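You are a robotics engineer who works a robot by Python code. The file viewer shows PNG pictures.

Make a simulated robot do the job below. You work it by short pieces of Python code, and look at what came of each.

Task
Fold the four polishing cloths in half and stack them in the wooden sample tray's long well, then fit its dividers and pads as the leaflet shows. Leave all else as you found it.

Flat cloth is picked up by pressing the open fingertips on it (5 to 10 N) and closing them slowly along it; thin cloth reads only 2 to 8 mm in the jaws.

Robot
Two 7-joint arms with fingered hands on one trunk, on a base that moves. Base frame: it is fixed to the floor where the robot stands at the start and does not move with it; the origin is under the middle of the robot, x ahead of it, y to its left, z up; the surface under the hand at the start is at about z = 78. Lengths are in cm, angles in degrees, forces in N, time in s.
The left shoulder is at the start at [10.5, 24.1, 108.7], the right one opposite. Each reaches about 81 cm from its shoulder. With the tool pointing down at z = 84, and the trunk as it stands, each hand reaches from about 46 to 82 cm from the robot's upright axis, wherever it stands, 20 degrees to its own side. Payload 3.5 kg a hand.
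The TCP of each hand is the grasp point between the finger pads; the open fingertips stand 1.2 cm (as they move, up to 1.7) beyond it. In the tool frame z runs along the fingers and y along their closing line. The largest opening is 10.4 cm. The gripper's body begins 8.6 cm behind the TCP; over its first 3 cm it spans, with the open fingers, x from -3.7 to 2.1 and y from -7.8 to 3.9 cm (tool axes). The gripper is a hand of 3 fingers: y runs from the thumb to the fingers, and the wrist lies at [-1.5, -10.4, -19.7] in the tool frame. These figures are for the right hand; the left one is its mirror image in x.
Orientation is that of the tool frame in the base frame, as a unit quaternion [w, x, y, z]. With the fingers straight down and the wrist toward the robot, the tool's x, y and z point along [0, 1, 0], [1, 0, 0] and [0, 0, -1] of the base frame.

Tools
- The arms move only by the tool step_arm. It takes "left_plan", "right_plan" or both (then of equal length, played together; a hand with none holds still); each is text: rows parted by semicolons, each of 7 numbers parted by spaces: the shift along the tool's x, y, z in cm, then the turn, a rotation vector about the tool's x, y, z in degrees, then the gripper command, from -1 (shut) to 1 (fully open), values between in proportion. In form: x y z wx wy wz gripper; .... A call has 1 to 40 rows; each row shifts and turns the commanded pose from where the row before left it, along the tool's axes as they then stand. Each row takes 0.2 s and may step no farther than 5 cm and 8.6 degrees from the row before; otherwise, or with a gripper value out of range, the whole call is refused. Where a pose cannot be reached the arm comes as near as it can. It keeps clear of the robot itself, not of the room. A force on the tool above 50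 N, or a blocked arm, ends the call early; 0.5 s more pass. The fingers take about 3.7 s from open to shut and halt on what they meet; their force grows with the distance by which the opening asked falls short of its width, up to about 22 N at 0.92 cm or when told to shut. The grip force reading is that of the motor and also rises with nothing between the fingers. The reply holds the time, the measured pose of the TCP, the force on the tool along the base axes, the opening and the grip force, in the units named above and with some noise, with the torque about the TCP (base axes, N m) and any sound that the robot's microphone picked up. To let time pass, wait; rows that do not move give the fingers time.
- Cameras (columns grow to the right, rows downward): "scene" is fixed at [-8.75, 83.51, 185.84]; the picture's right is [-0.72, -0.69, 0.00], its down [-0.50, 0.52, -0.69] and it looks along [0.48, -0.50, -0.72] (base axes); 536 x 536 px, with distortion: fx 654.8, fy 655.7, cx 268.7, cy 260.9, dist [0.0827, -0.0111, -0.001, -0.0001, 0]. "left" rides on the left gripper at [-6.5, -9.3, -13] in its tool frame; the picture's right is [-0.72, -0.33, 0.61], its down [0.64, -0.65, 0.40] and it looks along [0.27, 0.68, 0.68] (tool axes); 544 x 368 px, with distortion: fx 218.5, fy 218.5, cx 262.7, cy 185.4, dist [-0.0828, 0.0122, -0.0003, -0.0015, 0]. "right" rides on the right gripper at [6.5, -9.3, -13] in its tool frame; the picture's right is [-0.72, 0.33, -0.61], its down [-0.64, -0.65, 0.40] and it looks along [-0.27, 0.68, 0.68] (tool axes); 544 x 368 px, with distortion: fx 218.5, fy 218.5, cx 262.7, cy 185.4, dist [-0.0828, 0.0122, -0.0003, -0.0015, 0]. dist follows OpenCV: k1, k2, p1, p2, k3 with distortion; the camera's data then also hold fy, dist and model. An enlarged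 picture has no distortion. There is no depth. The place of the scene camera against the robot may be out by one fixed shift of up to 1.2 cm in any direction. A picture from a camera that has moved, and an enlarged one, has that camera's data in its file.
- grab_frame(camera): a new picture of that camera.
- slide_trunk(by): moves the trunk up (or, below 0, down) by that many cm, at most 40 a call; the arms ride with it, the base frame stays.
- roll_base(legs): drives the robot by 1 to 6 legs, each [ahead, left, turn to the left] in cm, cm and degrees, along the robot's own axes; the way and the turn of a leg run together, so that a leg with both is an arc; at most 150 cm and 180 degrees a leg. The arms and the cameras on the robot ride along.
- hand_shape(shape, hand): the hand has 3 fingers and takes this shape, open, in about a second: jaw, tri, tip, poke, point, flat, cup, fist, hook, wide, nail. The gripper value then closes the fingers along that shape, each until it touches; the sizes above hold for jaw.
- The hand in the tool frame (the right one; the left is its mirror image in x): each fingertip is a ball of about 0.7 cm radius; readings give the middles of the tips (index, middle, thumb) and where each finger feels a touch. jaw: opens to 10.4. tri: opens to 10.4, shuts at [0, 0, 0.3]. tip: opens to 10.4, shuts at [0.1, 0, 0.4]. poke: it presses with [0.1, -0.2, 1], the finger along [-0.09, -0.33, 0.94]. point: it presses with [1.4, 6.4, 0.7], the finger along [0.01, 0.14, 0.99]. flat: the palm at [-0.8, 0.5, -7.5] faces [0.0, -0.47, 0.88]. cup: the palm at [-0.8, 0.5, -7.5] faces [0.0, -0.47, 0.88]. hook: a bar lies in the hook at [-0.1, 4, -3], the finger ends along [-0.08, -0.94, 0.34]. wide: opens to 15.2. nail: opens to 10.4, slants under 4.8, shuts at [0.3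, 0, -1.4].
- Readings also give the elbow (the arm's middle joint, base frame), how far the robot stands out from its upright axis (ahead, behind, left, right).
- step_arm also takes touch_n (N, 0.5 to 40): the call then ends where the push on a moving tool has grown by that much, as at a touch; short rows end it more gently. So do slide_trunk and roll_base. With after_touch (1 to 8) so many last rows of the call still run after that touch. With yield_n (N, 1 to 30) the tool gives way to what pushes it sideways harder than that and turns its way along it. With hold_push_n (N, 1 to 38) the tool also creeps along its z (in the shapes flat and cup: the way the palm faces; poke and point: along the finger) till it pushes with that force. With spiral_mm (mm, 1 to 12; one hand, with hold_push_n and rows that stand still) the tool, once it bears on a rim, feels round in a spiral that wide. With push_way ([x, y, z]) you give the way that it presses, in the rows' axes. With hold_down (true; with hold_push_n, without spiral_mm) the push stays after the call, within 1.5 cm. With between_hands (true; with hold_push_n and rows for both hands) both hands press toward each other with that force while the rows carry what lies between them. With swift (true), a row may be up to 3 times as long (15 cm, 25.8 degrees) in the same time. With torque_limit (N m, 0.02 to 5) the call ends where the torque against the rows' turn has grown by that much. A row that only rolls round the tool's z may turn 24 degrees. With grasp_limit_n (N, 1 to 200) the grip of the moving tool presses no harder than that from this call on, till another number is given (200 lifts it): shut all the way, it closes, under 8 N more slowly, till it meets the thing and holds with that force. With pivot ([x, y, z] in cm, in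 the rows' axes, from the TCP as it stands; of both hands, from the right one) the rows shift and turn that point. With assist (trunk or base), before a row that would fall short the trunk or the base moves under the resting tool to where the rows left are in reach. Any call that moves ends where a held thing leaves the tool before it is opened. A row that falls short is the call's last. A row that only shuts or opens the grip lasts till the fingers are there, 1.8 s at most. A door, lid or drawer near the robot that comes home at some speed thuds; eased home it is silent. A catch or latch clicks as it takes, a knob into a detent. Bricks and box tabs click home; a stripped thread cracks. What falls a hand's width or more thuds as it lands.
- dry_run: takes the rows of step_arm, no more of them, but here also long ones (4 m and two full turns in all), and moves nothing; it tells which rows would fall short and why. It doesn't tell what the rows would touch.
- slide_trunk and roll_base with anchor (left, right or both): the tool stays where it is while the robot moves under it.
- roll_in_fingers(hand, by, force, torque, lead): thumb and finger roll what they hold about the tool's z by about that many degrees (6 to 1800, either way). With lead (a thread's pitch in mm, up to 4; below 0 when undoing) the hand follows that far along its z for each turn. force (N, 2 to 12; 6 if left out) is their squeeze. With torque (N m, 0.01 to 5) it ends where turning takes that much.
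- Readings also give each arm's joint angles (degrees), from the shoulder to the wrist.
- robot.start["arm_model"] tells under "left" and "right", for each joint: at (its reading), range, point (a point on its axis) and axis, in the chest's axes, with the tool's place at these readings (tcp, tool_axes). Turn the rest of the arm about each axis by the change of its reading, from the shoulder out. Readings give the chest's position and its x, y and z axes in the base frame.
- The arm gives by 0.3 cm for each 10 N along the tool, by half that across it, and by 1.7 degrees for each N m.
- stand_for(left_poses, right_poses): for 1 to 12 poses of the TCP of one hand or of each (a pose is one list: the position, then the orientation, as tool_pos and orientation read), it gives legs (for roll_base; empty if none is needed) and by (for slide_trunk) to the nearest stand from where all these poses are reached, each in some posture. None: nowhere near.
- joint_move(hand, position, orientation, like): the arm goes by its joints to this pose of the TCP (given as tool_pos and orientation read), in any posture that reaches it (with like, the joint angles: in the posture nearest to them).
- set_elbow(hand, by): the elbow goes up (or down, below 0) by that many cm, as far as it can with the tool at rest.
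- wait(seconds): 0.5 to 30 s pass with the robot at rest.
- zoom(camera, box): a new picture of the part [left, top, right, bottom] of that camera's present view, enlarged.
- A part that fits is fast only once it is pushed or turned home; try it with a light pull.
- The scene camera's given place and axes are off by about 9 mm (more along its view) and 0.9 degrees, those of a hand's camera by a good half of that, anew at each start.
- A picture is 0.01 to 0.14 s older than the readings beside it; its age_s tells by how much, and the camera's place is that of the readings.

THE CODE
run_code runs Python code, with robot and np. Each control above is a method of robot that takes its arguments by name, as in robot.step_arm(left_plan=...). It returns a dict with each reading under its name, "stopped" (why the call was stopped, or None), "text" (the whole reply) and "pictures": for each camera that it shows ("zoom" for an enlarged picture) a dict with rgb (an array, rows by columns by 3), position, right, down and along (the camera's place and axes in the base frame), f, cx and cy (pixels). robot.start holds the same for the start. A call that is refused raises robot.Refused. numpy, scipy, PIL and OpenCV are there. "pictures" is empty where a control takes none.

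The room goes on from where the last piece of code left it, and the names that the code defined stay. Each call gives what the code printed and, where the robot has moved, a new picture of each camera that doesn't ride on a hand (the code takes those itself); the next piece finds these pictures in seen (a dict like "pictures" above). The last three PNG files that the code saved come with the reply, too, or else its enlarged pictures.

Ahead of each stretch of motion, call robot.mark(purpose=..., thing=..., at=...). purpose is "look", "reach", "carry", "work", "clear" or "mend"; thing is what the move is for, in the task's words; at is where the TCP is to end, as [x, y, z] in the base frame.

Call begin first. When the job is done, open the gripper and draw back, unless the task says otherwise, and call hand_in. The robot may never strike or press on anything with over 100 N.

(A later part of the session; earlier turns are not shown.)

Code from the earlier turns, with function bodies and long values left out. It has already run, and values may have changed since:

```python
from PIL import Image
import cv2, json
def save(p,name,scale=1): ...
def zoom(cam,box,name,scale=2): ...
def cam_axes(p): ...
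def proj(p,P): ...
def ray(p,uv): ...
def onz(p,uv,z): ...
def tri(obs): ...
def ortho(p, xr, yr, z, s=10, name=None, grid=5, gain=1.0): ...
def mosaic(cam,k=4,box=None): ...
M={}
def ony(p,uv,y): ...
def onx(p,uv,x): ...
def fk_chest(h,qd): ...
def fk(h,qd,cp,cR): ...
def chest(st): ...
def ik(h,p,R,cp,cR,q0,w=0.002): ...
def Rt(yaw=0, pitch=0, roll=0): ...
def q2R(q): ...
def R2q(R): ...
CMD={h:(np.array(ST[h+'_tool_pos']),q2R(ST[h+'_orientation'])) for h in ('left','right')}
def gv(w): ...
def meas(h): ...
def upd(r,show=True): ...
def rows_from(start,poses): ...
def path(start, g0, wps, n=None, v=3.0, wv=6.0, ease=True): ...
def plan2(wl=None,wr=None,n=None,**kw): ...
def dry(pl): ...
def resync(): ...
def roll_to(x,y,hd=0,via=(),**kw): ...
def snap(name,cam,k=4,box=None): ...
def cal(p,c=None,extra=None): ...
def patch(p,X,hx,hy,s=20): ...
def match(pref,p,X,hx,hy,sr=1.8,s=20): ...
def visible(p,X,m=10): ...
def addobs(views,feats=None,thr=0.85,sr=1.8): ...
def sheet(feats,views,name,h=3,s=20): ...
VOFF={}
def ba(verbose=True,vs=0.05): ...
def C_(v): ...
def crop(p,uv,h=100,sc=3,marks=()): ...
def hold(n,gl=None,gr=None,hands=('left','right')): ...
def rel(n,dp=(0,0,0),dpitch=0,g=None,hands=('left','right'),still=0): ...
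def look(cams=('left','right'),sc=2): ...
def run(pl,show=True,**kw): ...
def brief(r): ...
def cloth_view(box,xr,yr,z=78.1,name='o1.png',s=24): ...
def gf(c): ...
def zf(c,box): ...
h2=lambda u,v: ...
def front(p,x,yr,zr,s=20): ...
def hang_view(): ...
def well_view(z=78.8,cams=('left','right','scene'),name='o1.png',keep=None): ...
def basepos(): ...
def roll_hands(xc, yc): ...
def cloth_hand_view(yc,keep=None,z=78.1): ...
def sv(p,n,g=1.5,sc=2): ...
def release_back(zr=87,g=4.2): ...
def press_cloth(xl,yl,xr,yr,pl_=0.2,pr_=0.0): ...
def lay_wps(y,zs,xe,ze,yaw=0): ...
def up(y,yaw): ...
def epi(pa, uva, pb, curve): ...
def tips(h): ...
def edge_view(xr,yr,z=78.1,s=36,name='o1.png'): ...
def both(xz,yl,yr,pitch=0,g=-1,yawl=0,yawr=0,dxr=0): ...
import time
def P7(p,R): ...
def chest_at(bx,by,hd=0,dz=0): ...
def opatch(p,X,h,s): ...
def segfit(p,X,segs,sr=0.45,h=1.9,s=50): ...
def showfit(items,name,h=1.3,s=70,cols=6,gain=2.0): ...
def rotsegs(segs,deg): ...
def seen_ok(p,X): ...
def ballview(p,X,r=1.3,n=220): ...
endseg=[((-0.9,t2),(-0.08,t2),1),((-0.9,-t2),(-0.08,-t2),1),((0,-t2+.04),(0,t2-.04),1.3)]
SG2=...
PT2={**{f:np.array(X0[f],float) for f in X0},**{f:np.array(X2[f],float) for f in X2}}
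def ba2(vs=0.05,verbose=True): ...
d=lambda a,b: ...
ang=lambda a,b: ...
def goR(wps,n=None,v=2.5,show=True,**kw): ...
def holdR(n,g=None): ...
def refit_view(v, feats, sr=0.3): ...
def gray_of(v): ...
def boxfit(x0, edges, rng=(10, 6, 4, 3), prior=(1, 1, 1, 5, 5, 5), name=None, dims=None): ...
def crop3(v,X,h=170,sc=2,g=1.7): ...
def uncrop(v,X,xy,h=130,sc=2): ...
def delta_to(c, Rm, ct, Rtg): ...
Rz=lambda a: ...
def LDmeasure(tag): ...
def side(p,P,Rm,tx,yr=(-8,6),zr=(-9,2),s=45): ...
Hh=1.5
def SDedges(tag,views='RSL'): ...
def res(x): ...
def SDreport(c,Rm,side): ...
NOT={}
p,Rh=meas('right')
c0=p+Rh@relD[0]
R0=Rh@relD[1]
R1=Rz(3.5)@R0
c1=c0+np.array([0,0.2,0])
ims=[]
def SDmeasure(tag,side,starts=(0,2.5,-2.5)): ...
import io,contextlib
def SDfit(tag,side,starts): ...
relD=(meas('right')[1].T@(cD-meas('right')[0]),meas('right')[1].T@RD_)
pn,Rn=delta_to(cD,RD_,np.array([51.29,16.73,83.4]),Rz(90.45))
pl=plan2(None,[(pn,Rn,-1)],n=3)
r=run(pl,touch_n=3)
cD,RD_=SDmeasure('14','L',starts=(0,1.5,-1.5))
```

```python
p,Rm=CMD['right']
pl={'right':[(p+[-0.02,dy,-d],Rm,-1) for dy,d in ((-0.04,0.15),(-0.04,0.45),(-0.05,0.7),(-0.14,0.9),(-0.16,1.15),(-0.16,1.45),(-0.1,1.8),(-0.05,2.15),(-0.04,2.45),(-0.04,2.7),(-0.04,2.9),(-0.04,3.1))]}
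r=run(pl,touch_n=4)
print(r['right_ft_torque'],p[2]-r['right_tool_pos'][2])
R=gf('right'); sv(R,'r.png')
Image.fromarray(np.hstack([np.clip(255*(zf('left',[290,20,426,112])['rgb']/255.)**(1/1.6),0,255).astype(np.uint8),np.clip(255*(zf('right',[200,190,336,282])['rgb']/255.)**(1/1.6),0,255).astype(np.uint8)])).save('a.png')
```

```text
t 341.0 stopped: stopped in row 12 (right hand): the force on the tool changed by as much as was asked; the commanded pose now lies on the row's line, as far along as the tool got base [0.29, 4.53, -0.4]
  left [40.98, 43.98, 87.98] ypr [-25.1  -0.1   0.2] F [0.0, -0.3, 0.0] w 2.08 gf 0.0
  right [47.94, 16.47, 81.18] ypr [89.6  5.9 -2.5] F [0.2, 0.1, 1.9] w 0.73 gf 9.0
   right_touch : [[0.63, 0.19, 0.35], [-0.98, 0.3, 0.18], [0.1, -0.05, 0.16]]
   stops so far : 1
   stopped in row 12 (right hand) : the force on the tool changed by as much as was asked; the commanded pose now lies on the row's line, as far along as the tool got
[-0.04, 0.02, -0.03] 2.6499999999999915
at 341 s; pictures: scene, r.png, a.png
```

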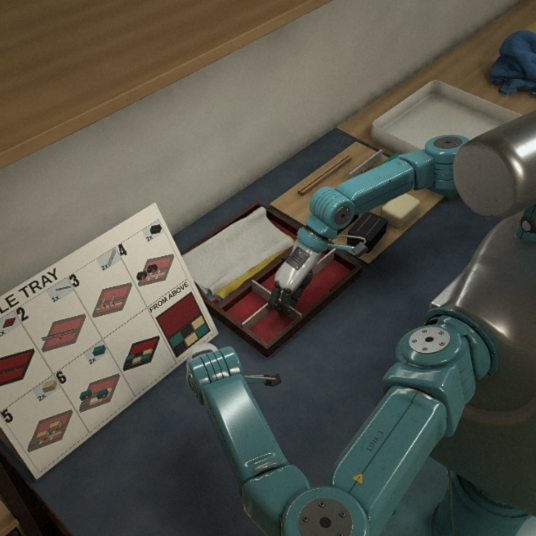

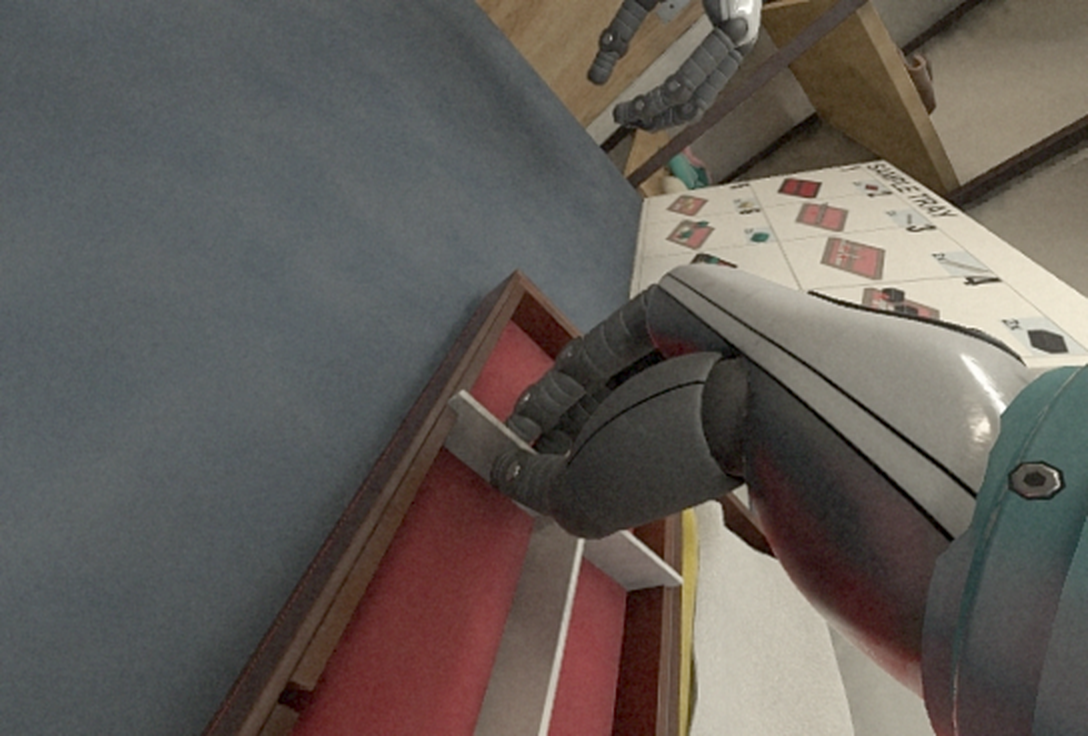

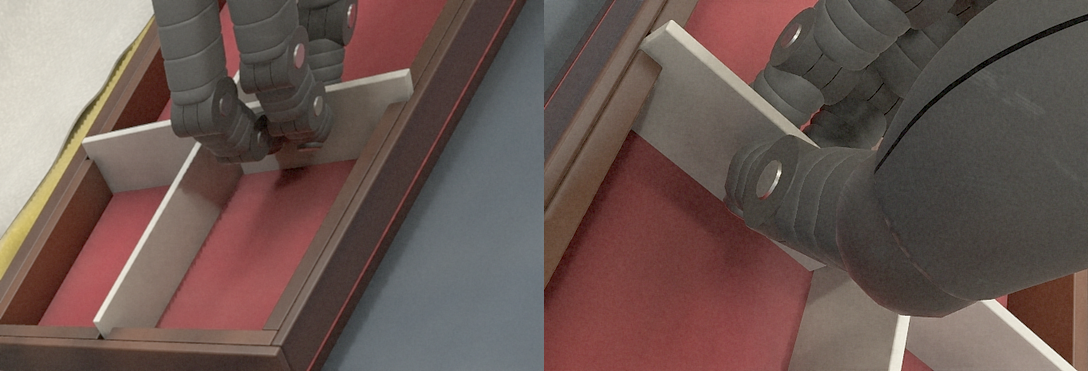

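```python
robot.mark(purpose="clear",thing="short divider",at=[47.9,16.5,84])
p,Rm=CMD['right']; g=gv(1.6)
first=[(p+[0,0,0.05],Rm,gv(1.0)),(p+[0,0,0.05],Rm,g),(p+[0,0,0.1],Rm,g),(p+[0,0,0.8],Rm,g),(p+[0,0,2.2],Rm,g)]
run({'right':first},False)
robot.mark(purpose="reach",thing="second short divider",at=[65.6,-29.45,81.2])
pl=plan2(None,[((48.6,14,86),Rt(84,4,-1),g),((55,-6,87.8),Rt(40,2),g),((63.5,-25.5,86.8),Rt(5),g),((65.4,-29.2,85),Rt(0.4),g),((65.6,-29.45,83.4),Rt(0.42),g)],v=3.0,wv=6.5)
dry(pl); r=run(pl)
snap('R15','right',4); snap('S15','scene',6,[200,120,470,370])
R=gf('right'); sv(R,'r.png')
refit_view('S15',['nR','fR','sL','sR'],0.15)
items=[]
for f,v,X,sg in [('bL','R15',PT2['bL'],SG2['bL']),('bR','R15',PT2['bR'],SG2['bR']),('dL','S15',(51.24,26.7,81.68),SG2['dL']),('dnR','S15',(51.38,7.1,81.68),SG2['dnL']),('dR','S15',(51.45,-2.85,81.68),SG2['dR']),('an','S15',(44.38,16.7,81.68),rotsegs(endseg,180.4)),('af','S15',(58.28,16.8,81.68),rotsegs(endseg,0.4))]:
    p=C_(v)
    if not seen_ok(p,X): continue
    Y,sc=segfit(p,X,sg,sr=0.3); items.append(('%s %s %.2f %.2f'%(f,v,Y[0],Y[1]),p,Y,sg))
    if f=='dnR': NOT['R']=Y
showfit(items,'a.png',gain=1.5)
```

```text
every row is in reach
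right fingertips at the last pose, as now bent (base frame): [[66.9, -28.9, 83.1], [66.9, -30.6, 83.2], [63.8, -29.5, 83.3]]
t 348.0 stopped: None base [0.29, 4.53, -0.4]
  left [40.99, 43.99, 87.98] ypr [-25.1  -0.1   0.2] F [0.2, -0.3, 0.3] w 2.08 gf 0.0
  right [65.39, -29.49, 83.53] ypr [-0.  -0.2 -0.1] F [0.3, 0.2, 0.1] w 1.62 gf 0.1
   stops so far : 1
S15 off [-0.    0.01  0.01  0.    0.   -0.02] res px {'nR': [-0.1, -0.2], 'fR': [-0.2, -0.1], 'sL': [-0.1, 0.2], 'sR': [0.4, 0.1]}
at 348 s; pictures: scene, r.png, a.png
```

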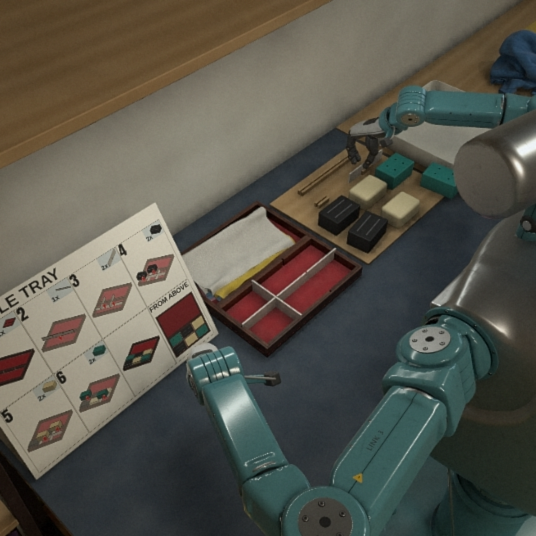

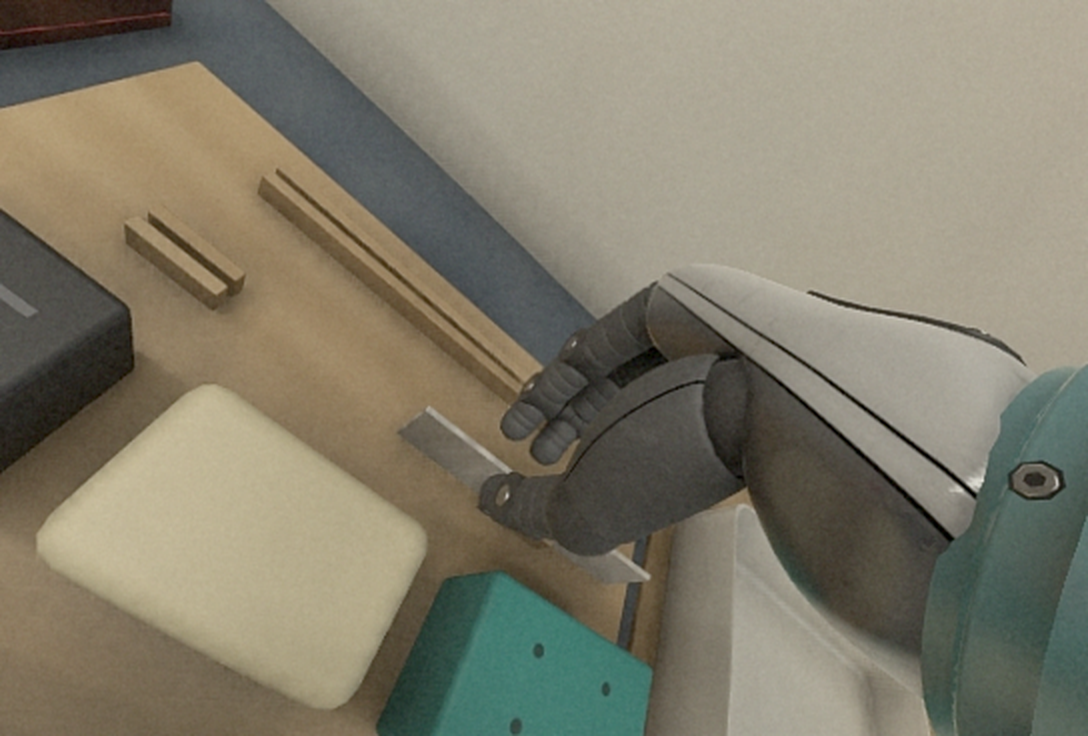

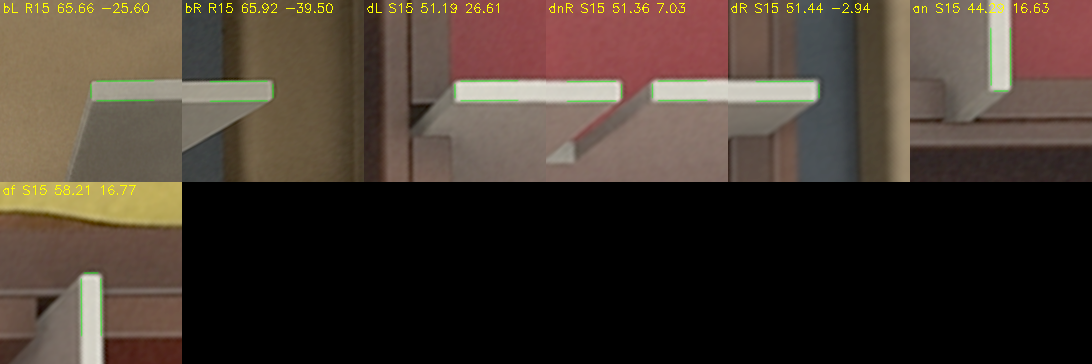

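```python
goR([((65.6,-29.3,81.2),Rt(0.5),gv(1.4))],n=4,show=False)
r=run(rel(4,g=-1,still=2,hands=('right',)),grasp_limit_n=9)
robot.mark(purpose="carry",thing="second short divider",at=[48.05,6.9,81.3])
p0=CMD['right'][0].copy()
r=goR([(p0+[0,0,1.6],CMD['right'][1],-1)],n=4)
pl=plan2(None,[(p0+[-0.5,0.3,4.7],Rt(3),-1),((59,-17,88.0),Rt(32,1),-1),((50,1,87.5),Rt(78,2),-1),((48.2,6.5,86),Rt(89.5,3),-1),((48.05,6.9,84.8),Rt(90.4,3.2,-0.4),-1)],v=2.6,wv=6.5)
dry(pl)
if not r['stopped']: r=run(pl)
relD=(np.array([-3.3,0.15,1.05]),Rt(90.4,3.2,-0.4).T@Rz(90.45))
cD,RD_=SDmeasure('16','R')
```

```text
t 351.3 stopped: None base [0.29, 4.53, -0.4]
  left [41.0, 44.0, 87.98] ypr [-25.1  -0.1   0.2] F [0.1, -0.3, -0.1] w 2.08 gf 0.2
  right [65.65, -29.27, 81.19] ypr [ 0.6  0.1 -0.2] F [1.8, 0.6, 0.4] w 0.99 gf 9.6
   left_mean force : [0.2, -0.27, 0.03]
   right_mean force : [0.92, 0.31, 0.28]
   right_touch : [[0.56, 0.33, 0.23], [-1.62, 0.84, 1.13], [0.04, 0.05, 0.11]]
   stops so far : 1
t 352.6 stopped: None base [0.29, 4.53, -0.4]
  left [40.99, 43.99, 87.98] ypr [-25.1  -0.1   0.2] F [0.2, -0.2, 0.0] w 2.08 gf 0.1
  right [65.59, -29.3, 82.84] ypr [ 0.5  0.1 -0.2] F [-0.1, 0.3, -0.4] w 0.73 gf 9.7
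   right_touch : [[0.62, 0.31, 0.19], [-1.13, 0.25, 0.3], [0.11, -0.05, 0.27]]
   stops so far : 1
every row is in reach
right fingertips at the last pose, as now bent (base frame): [[47.4, 7.7, 84.5], [49.1, 7.8, 84.5], [47.9, 6.3, 84.6]]
t 357.7 stopped: None base [0.29, 4.53, -0.4]
  left [40.99, 43.98, 87.98] ypr [-25.1  -0.1   0.2] F [0.1, -0.2, -0.2] w 2.08 gf 0.1
  right [47.95, 6.88, 84.7] ypr [90.2  3.  -0.3] F [-0.1, 0.1, -0.5] w 0.59 gf 9.1
   right_touch : [[0.62, 0.31, 0.16], [-1.09, 0.26, 0.27], [0.15, 0.03, 0.14]]
   stops so far : 1
R16 off [ 0.15  0.11 -0.01  0.05  0.05 -0.04] res px {'nR': [0.2, 0.2], 'fR': [-0.1, -0.2]}
S16 off [ 0.01 -0.01 -0.01 -0.02  0.    0.13] res px {'sL': [0.8, -0.6], 'nL': [-0.8, 0.6]}
L16 off [ 0.01 -0.    0.01  0.02 -0.03 -0.01] res px {'sL': [-0.0, -0.0]}
n 133 median px 0.27 sd [0.01 0.   0.   0.09 0.04 0.03]
[51.3   7.12 83.61] rot vs target (x,y,z) [-1.21  1.05 -0.7 ]
nR bottom-slot [-0.02  0.05  1.36]
fR bottom-slot [-0.24 -0.15  1.1 ]
notch bottom [-0.08  0.06  0.43]
at 358 s; pictures: scene, fS16.png, fR16.png, a.png
```

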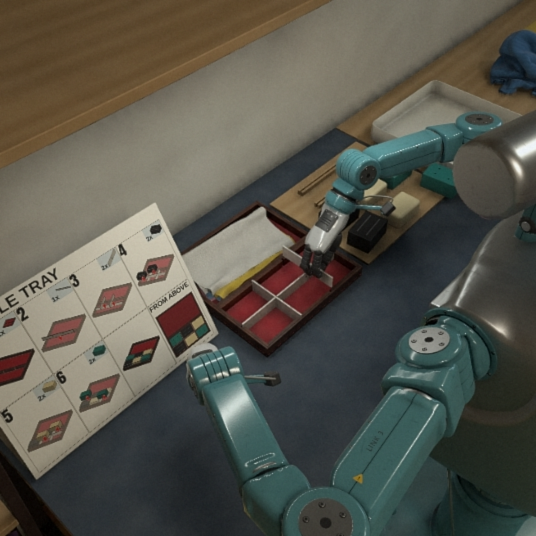

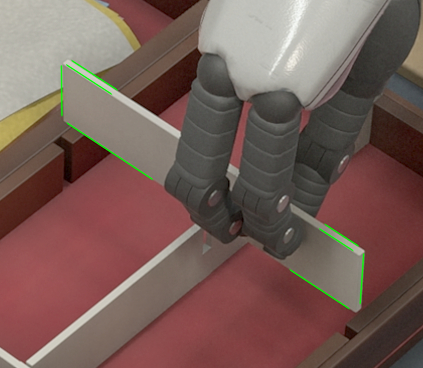

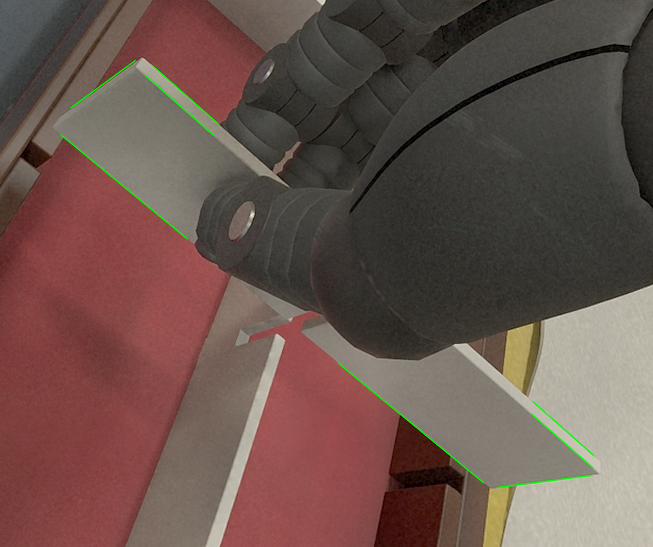

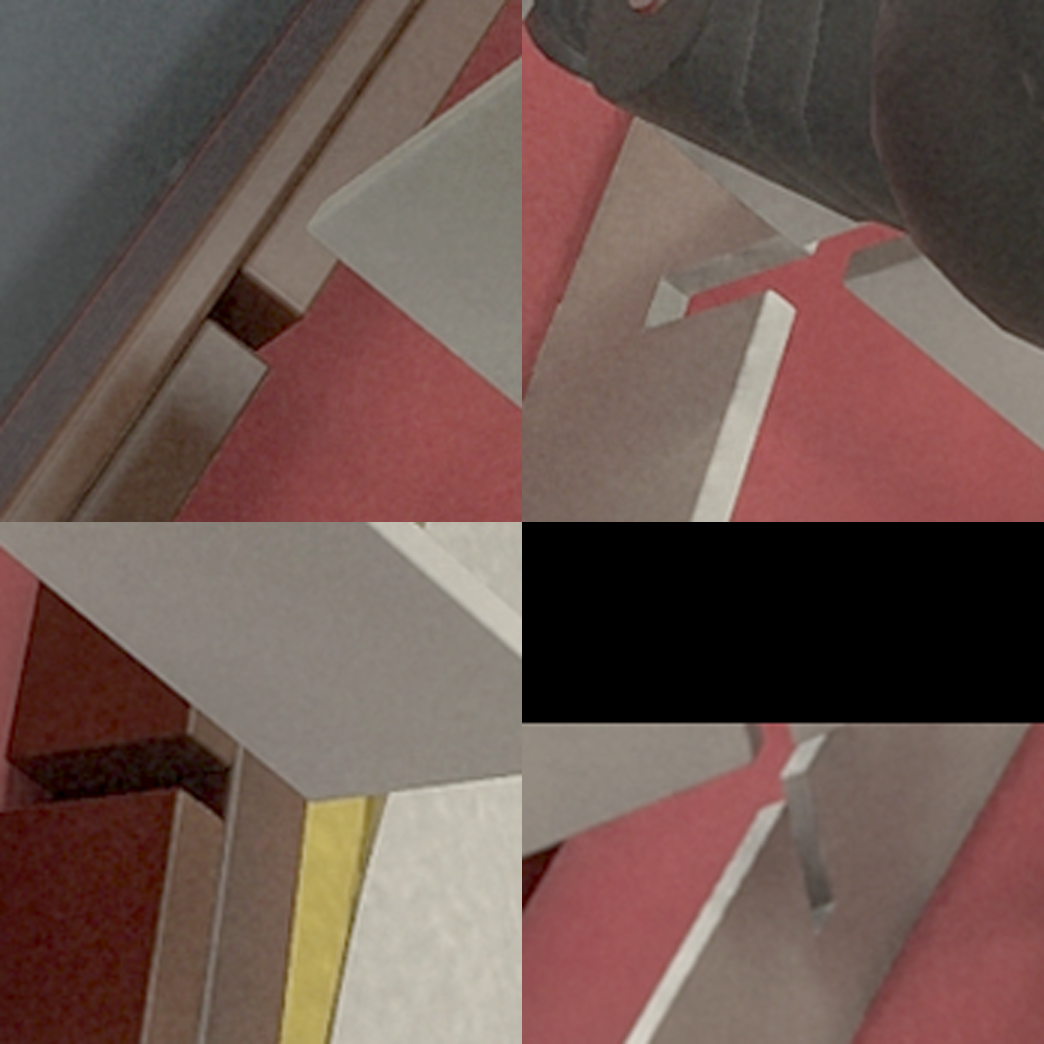

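```python
VOFF['S16']=np.zeros(6)
cD,RD_=boxfit((cD,RD_),[e for e in SDedges('16','RS')],rng=(4,3,2.5)); SDreport(cD,RD_,'R')
robot.mark(purpose="work",thing="fit the second short divider into its slots",at=[48.05,6.9,81.3])
relD=(meas('right')[1].T@(cD-meas('right')[0]),meas('right')[1].T@RD_)
pn,Rn=delta_to(cD,RD_,np.array([51.37,7.12,83.45]),Rz(90.55))
pl=plan2(None,[(pn,Rn,-1)],n=3); pl['right']+=[(pn+[0,0,-d],Rn,-1) for d in (0,0.25,0.5,0.7)]
r=run(pl,touch_n=3)
tag='17'
snap('R'+tag,'right',4,[60,130,400,368]); snap('S'+tag,'scene',6,[215,230,350,350]); snap('L'+tag,'left',4,[230,0,480,140])
refit_view('R17',['nR','fR'],0.35); VOFF['S17']=np.zeros(6); VOFF['L17']=VOFF['L14']
p,Rh=meas('right')
cD,RD_=boxfit((p+Rh@relD[0],Rh@relD[1]),SDedges(tag,'RS'),rng=(8,5,3,2.5),name='f'); SDreport(cD,RD_,'R'); print('notch bottom',cD+RD_@[0,0,-Hh]-NOT['R'])
yy=7.1
Image.fromarray(np.vstack([np.hstack([crop3('R'+tag,(44.4,yy,81.5),87,3),crop3('R'+tag,(51.3,yy,81.7),87,3)]),np.hstack([crop3('R'+tag,(58.2,yy,81.5),87,3),crop3('L'+tag,(51.3,yy,81.7),87,3)])])).save('a.png')
```

```text
n 115 median px 0.26 sd [0.01 0.   0.   0.09 0.04 0.03]
[51.3   7.09 83.64] rot vs target (x,y,z) [-1.1   1.2  -0.57]
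nR bottom-slot [-0.03  0.01  1.41]
fR bottom-slot [-0.25 -0.16  1.12]
t 359.4 stopped: None base [0.29, 4.53, -0.4]
  left [40.99, 43.99, 87.98] ypr [-25.1  -0.1   0.2] F [0.3, -0.3, -0.1] w 2.08 gf 0.1
  right [48.03, 6.79, 83.74] ypr [91.2  4.1 -1.6] F [0.4, 0.1, 0.4] w 0.59 gf 9.3
   right_touch : [[0.59, 0.24, 0.27], [-1.09, 0.27, 0.28], [0.14, 0.01, 0.12]]
   stops so far : 1
R17 off [ 0.02  0.09  0.12  0.09  0.13 -0.08] res px {'fR': [0.2, -0.1]}
n 115 median px 0.24 sd [0.   0.   0.   0.09 0.03 0.02]
[51.3   7.11 82.86] rot vs target (x,y,z) [-0.04 -0.12  0.31]
nR bottom-slot [ 0.01 -0.05  0.46]
fR bottom-slot [-0.21 -0.01  0.49]
notch bottom [-0.05  0.08 -0.32]
at 359 s; pictures: scene, fR17.png, fS17.png, a.png
```

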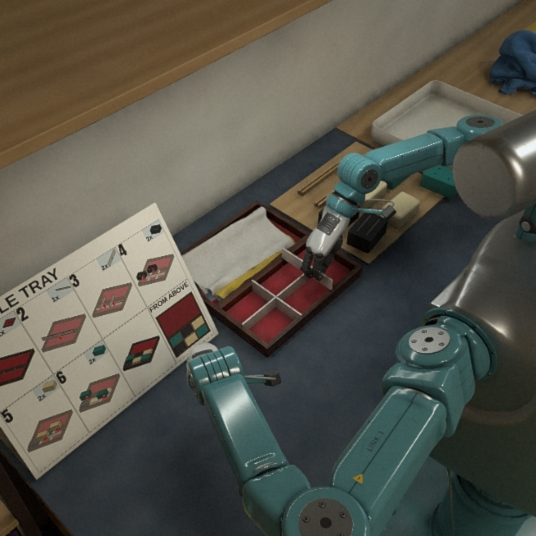

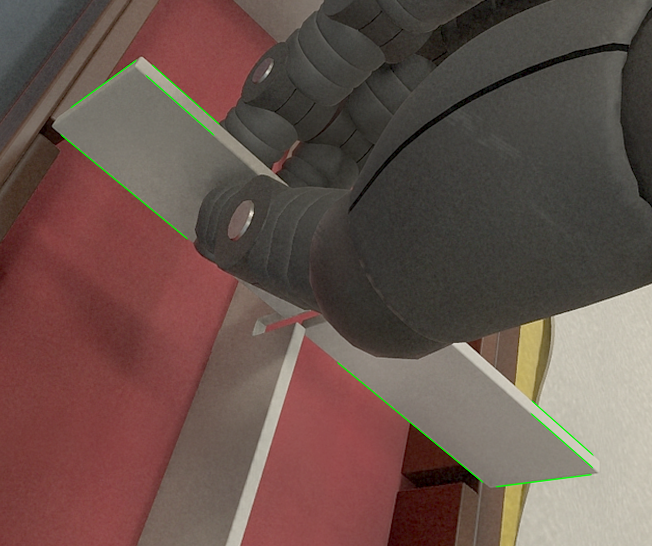

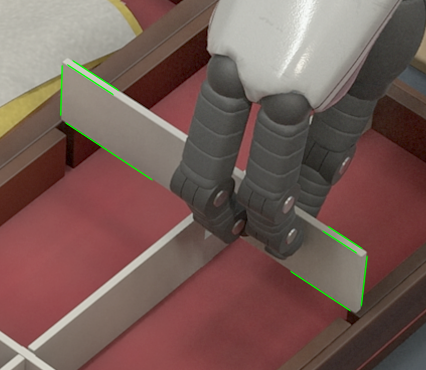

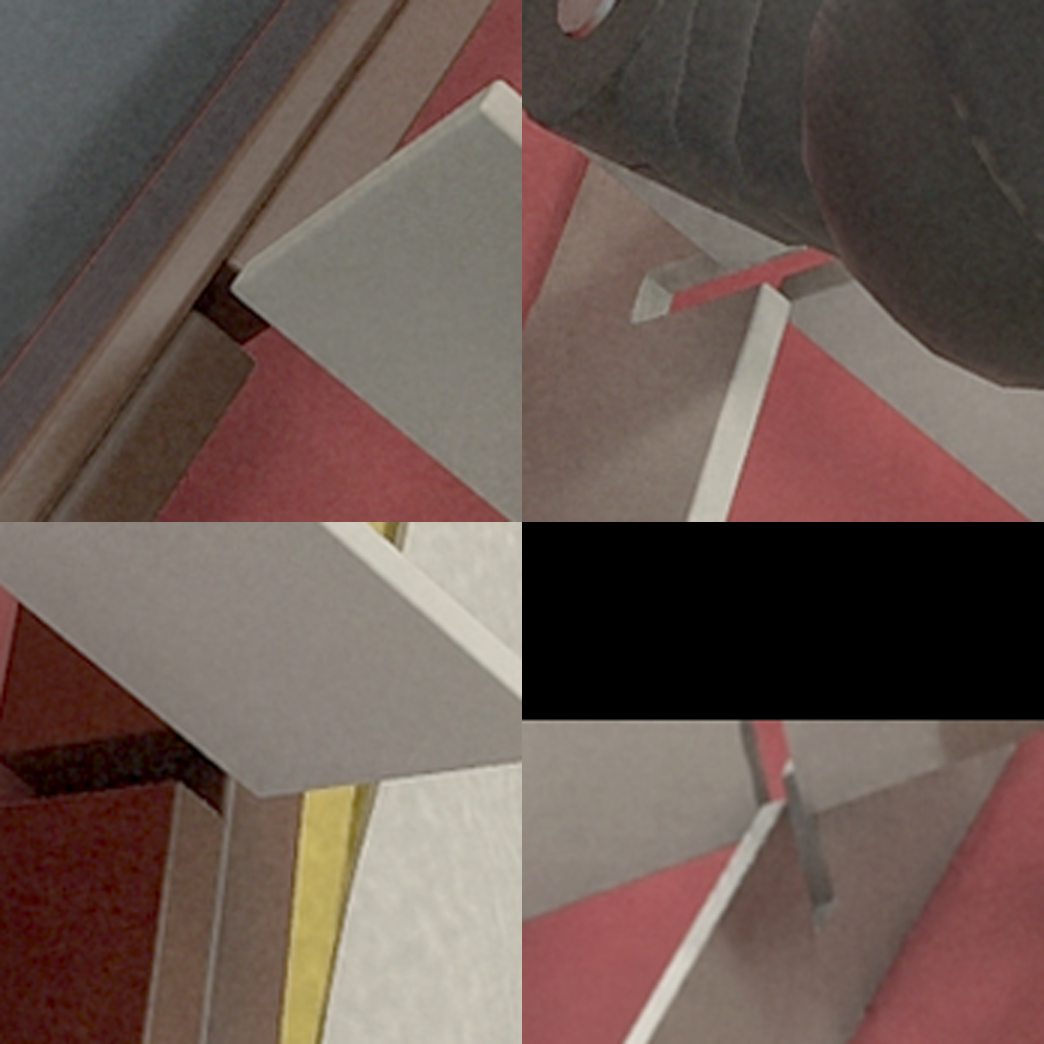

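```python
p,Rm=CMD['right']
pl={'right':[(p+[0.08,dy,-d],Rm,-1) for dy,d in ((0.02,0.15),(0.02,0.5),(0.01,0.75),(-0.08,0.95),(-0.1,1.2),(-0.1,1.5),(-0.05,1.85),(0,2.2),(0,2.5),(0,2.75),(0,2.95),(0,3.15))]}
r=run(pl,touch_n=4)
print(r['right_ft_torque'],p[2]-r['right_tool_pos'][2])
R=gf('right'); sv(R,'r.png')
```

```text
t 362.4 stopped: stopped in row 12 (right hand): the force on the tool changed by as much as was asked; the commanded pose now lies on the row's line, as far along as the tool got base [0.29, 4.53, -0.4]
  left [40.98, 43.98, 87.98] ypr [-25.1  -0.1   0.2] F [0.2, -0.3, -0.1] w 2.08 gf 0.1
  right [48.12, 6.82, 81.16] ypr [91.3  4.2 -1.7] F [-0.1, 0.3, 1.3] w 0.56 gf 9.6
   right_touch : [[0.62, 0.41, 0.31], [-1.16, 0.22, 0.26], [0.13, 0.11, 0.18]]
   stops so far : 1
   stopped in row 12 (right hand) : the force on the tool changed by as much as was asked; the commanded pose now lies on the row's line, as far along as the tool got
[-0.02, 0.0, -0.04] 2.5713947031942865
at 362 s; pictures: scene, r.png
```

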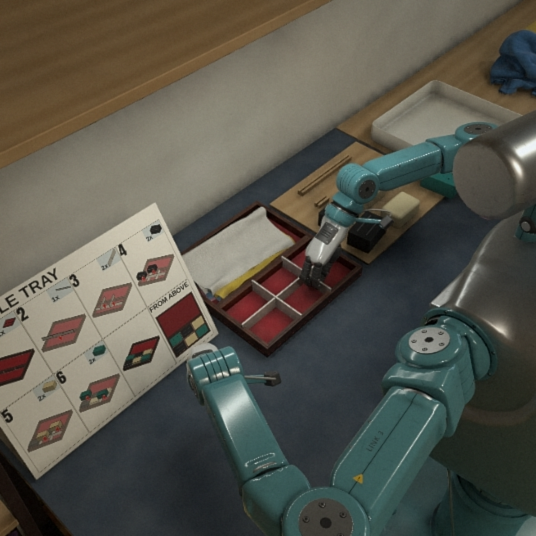

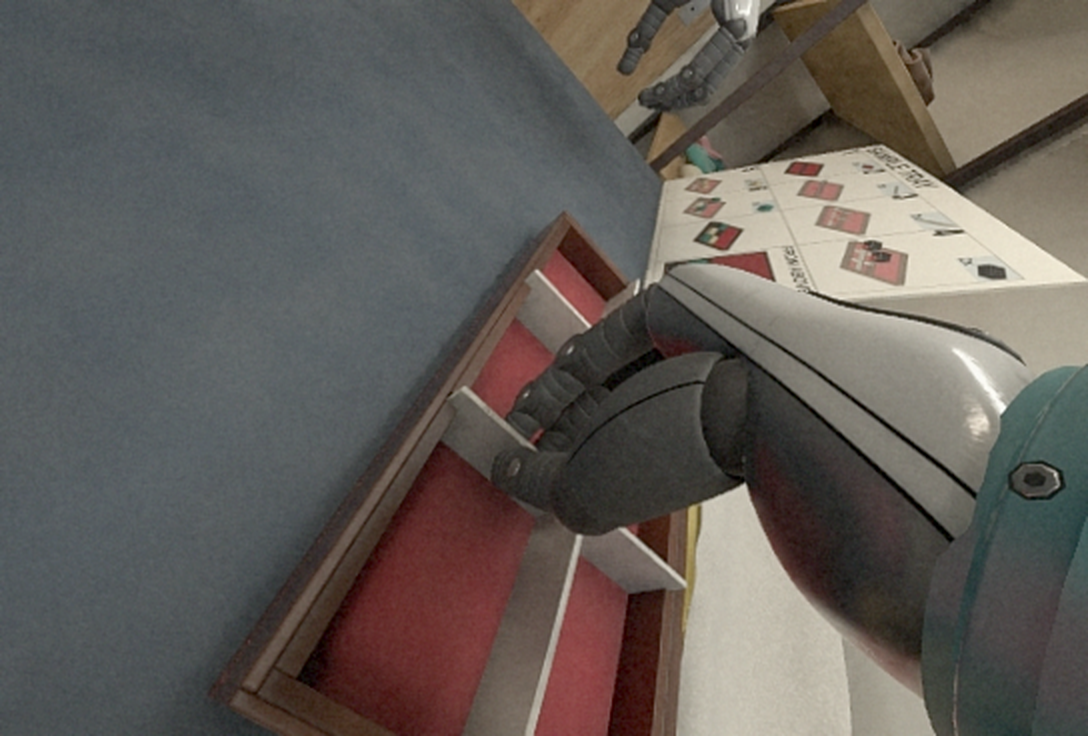

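```python
ims=[ortho(C_(v),(42,64),(-46,-6),82.8,26,None,grid=1,gain=2.0) for v in('S15','R5')]
Image.fromarray(np.vstack(ims)).save('a.png')
snap('Sl','scene',6,[0,200,225,480]); im=M['Sl']['rgb']; Image.fromarray(np.clip(255*(im/255.)**(1/1.3),0,255).astype(np.uint8)).resize((im.shape[1]*3//4,im.shape[0]*3//4),Image.LANCZOS).save('b.png')
sv(zf('left',[195,75,305,195]),'c.png',1.3,2)
```

```text
at 362 s; pictures: a.png, b.png, c.png
```

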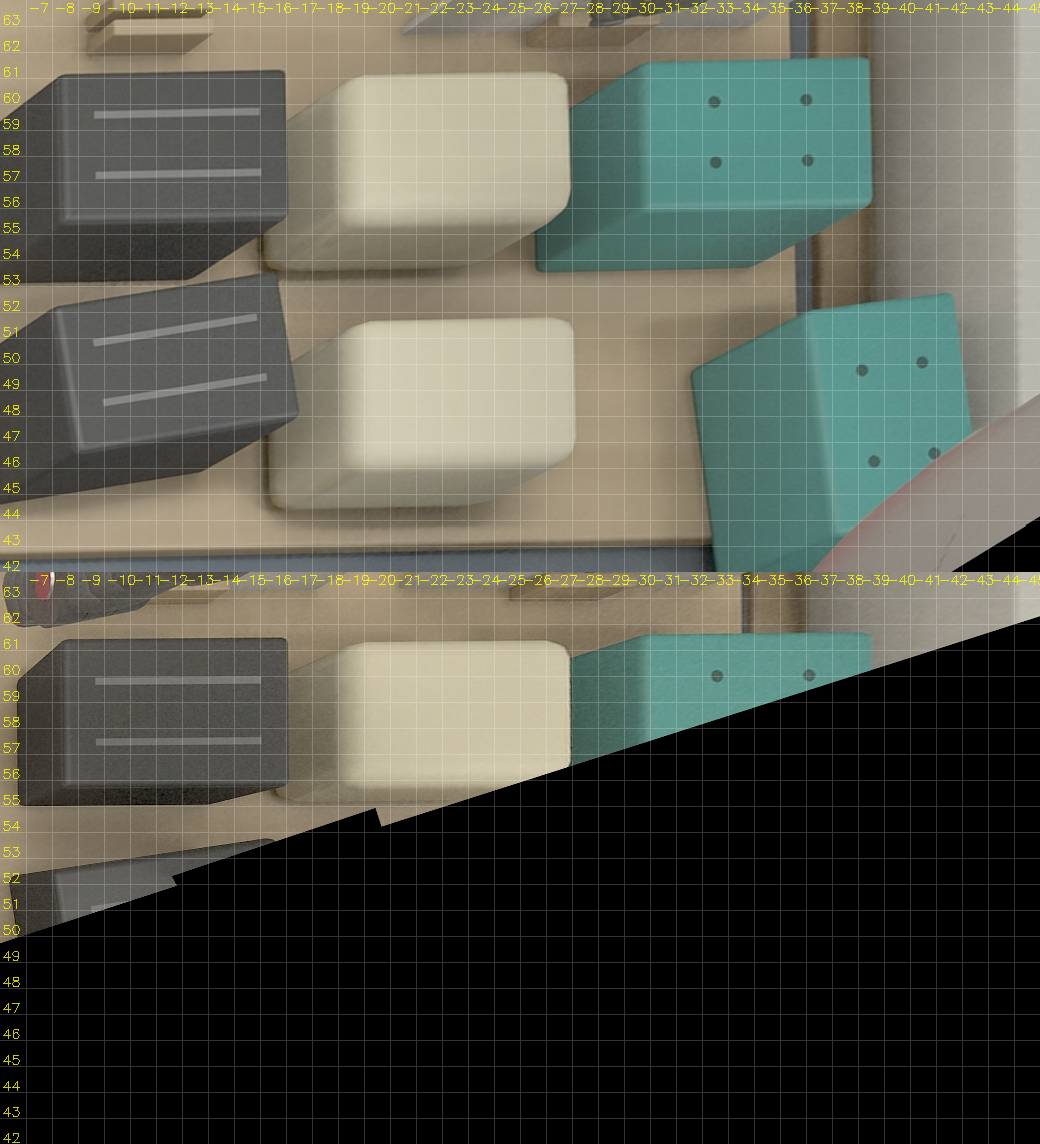

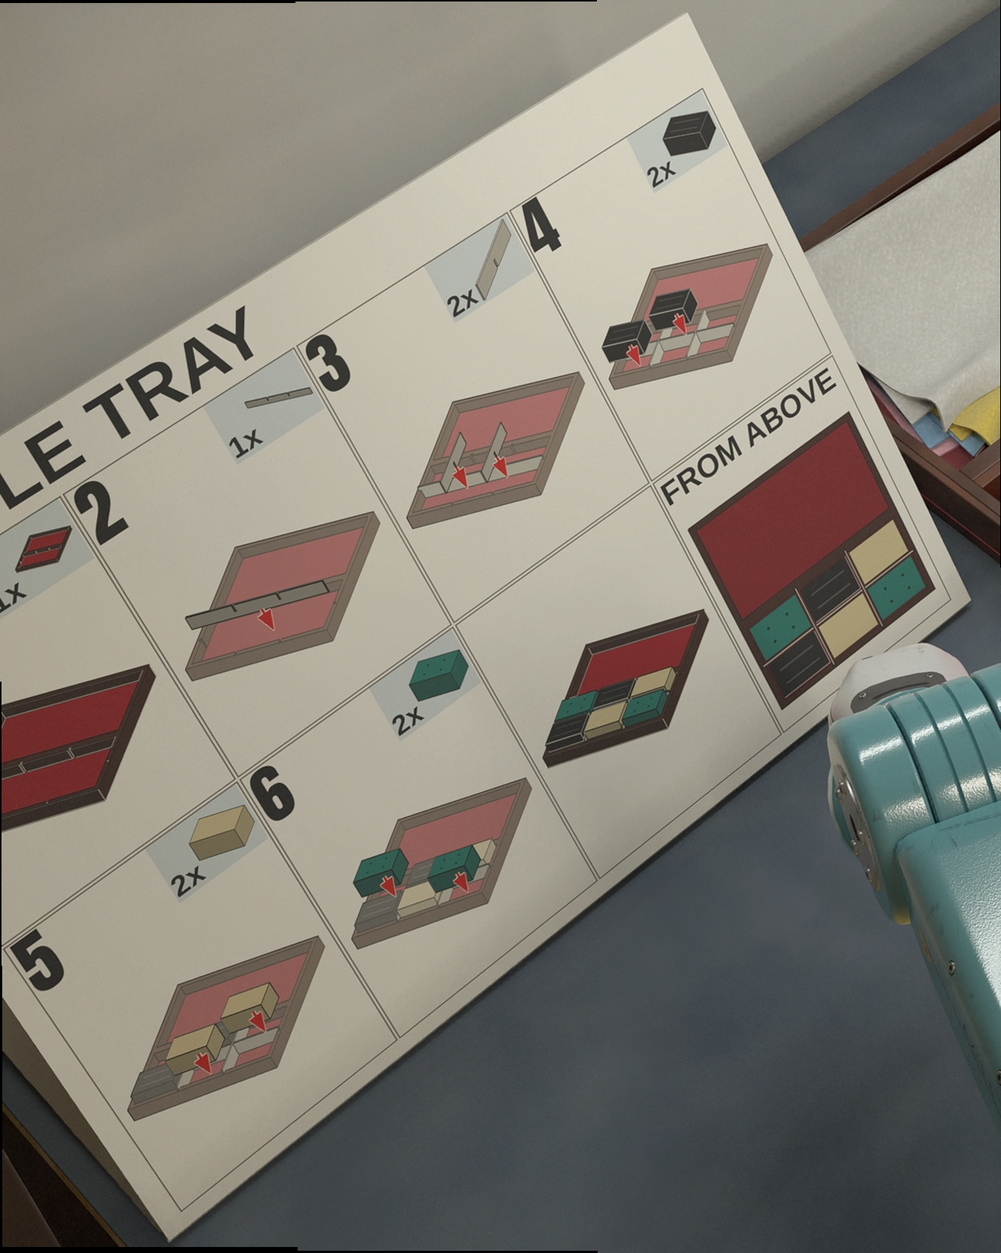

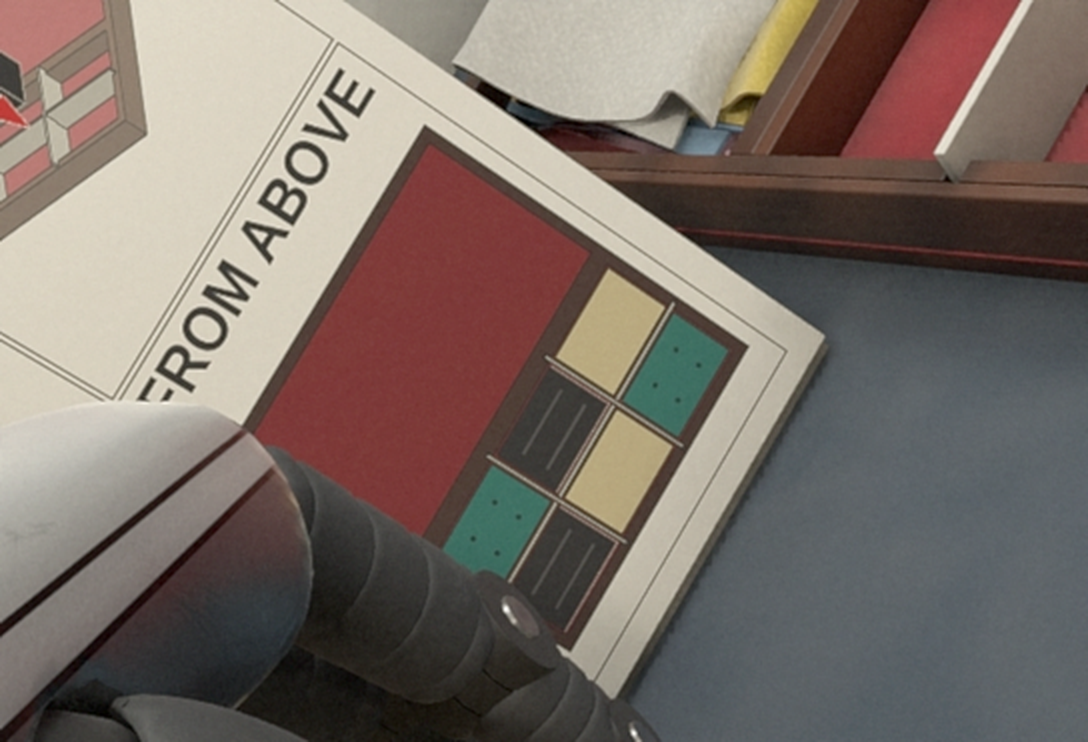

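```python
robot.mark(purpose="clear",thing="second short divider",at=[48.1,6.8,84])
p,Rm=CMD['right']; g=gv(1.6)
first=[(p+[0,0,0.05],Rm,gv(1.0)),(p+[0,0,0.05],Rm,g),(p+[0,0,0.1],Rm,g),(p+[0,0,0.8],Rm,g),(p+[0,0,2.2],Rm,g)]
run({'right':first},False)
robot.mark(purpose="reach",thing="black pad",at=[58.55,-12.75,82.4])
G0=gv(6.8)
pl=plan2(None,[((49,5,86),Rt(80,3,-1),gv(2.6)),((54,-5,87.5),Rt(35,1),gv(5.5)),((58,-12,86.6),Rt(5),G0),((58.55,-12.75,85.2),Rt(1.2),G0)],v=2.6,wv=6.5)
dry(pl); r=run(pl)
print(r['right_fingertips'])
def pad_view(xc,yc,z=82.85,cams=('right','scene'),name='a.png',hx=6,hy=7.5,s=36):
    ims=[]
    for c in cams:
        if c=='scene':
            S_=gf('scene'); u,v=proj(S_,(xc,yc,z)); box=[max(0,u-50),max(0,v-50),min(536,u+50),min(536,v+50)]
        else: box=[60,100,400,368]
        snap('t'+c,c,6 if c=='scene' else 3,box); im=np.ascontiguousarray(ortho(C_('t'+c),(xc-hx,xc+hx),(yc-hy,yc+hy),z,s,None,gain=2.0,grid=1))
        for t in tips('right'): cv2.circle(im,(int((yc+hy-t[1])*s),int((xc+hx-t[0])*s)),int(0.7*s),(255,0,0),1)
        ims.append(im)
    Image.fromarray(np.hstack(ims)).save(name)
pad_view(58,-13)
R=gf('right'); sv(R,'r.png')
snap('S18','scene',6,[200,230,370,370]); ortho(C_('S18'),(42.5,60.5),(-4,28.5),81.68,32,'c.png',grid=1,gain=1.8);
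```

```text
every row is in reach
right fingertips at the last pose, as now bent (base frame): [[60.0, -12.2, 84.9], [60.0, -13.9, 84.8], [56.9, -12.8, 85.0]]
t 368.5 stopped: None base [0.29, 4.53, -0.4]
  left [40.99, 43.98, 87.98] ypr [-25.1  -0.1   0.2] F [0.3, -0.5, 0.1] w 2.08 gf 0.0
  right [58.49, -12.81, 85.2] ypr [1.1 0.1 0.1] F [-0.2, 0.4, 0.2] w 6.44 gf 0.1
   stops so far : 1
[[0.64, 3.98, 0.4], [-1.15, 4.05, 0.34], [0.0, -4.21, 0.17]]
at 369 s; pictures: scene, a.png, r.png, c.png
```

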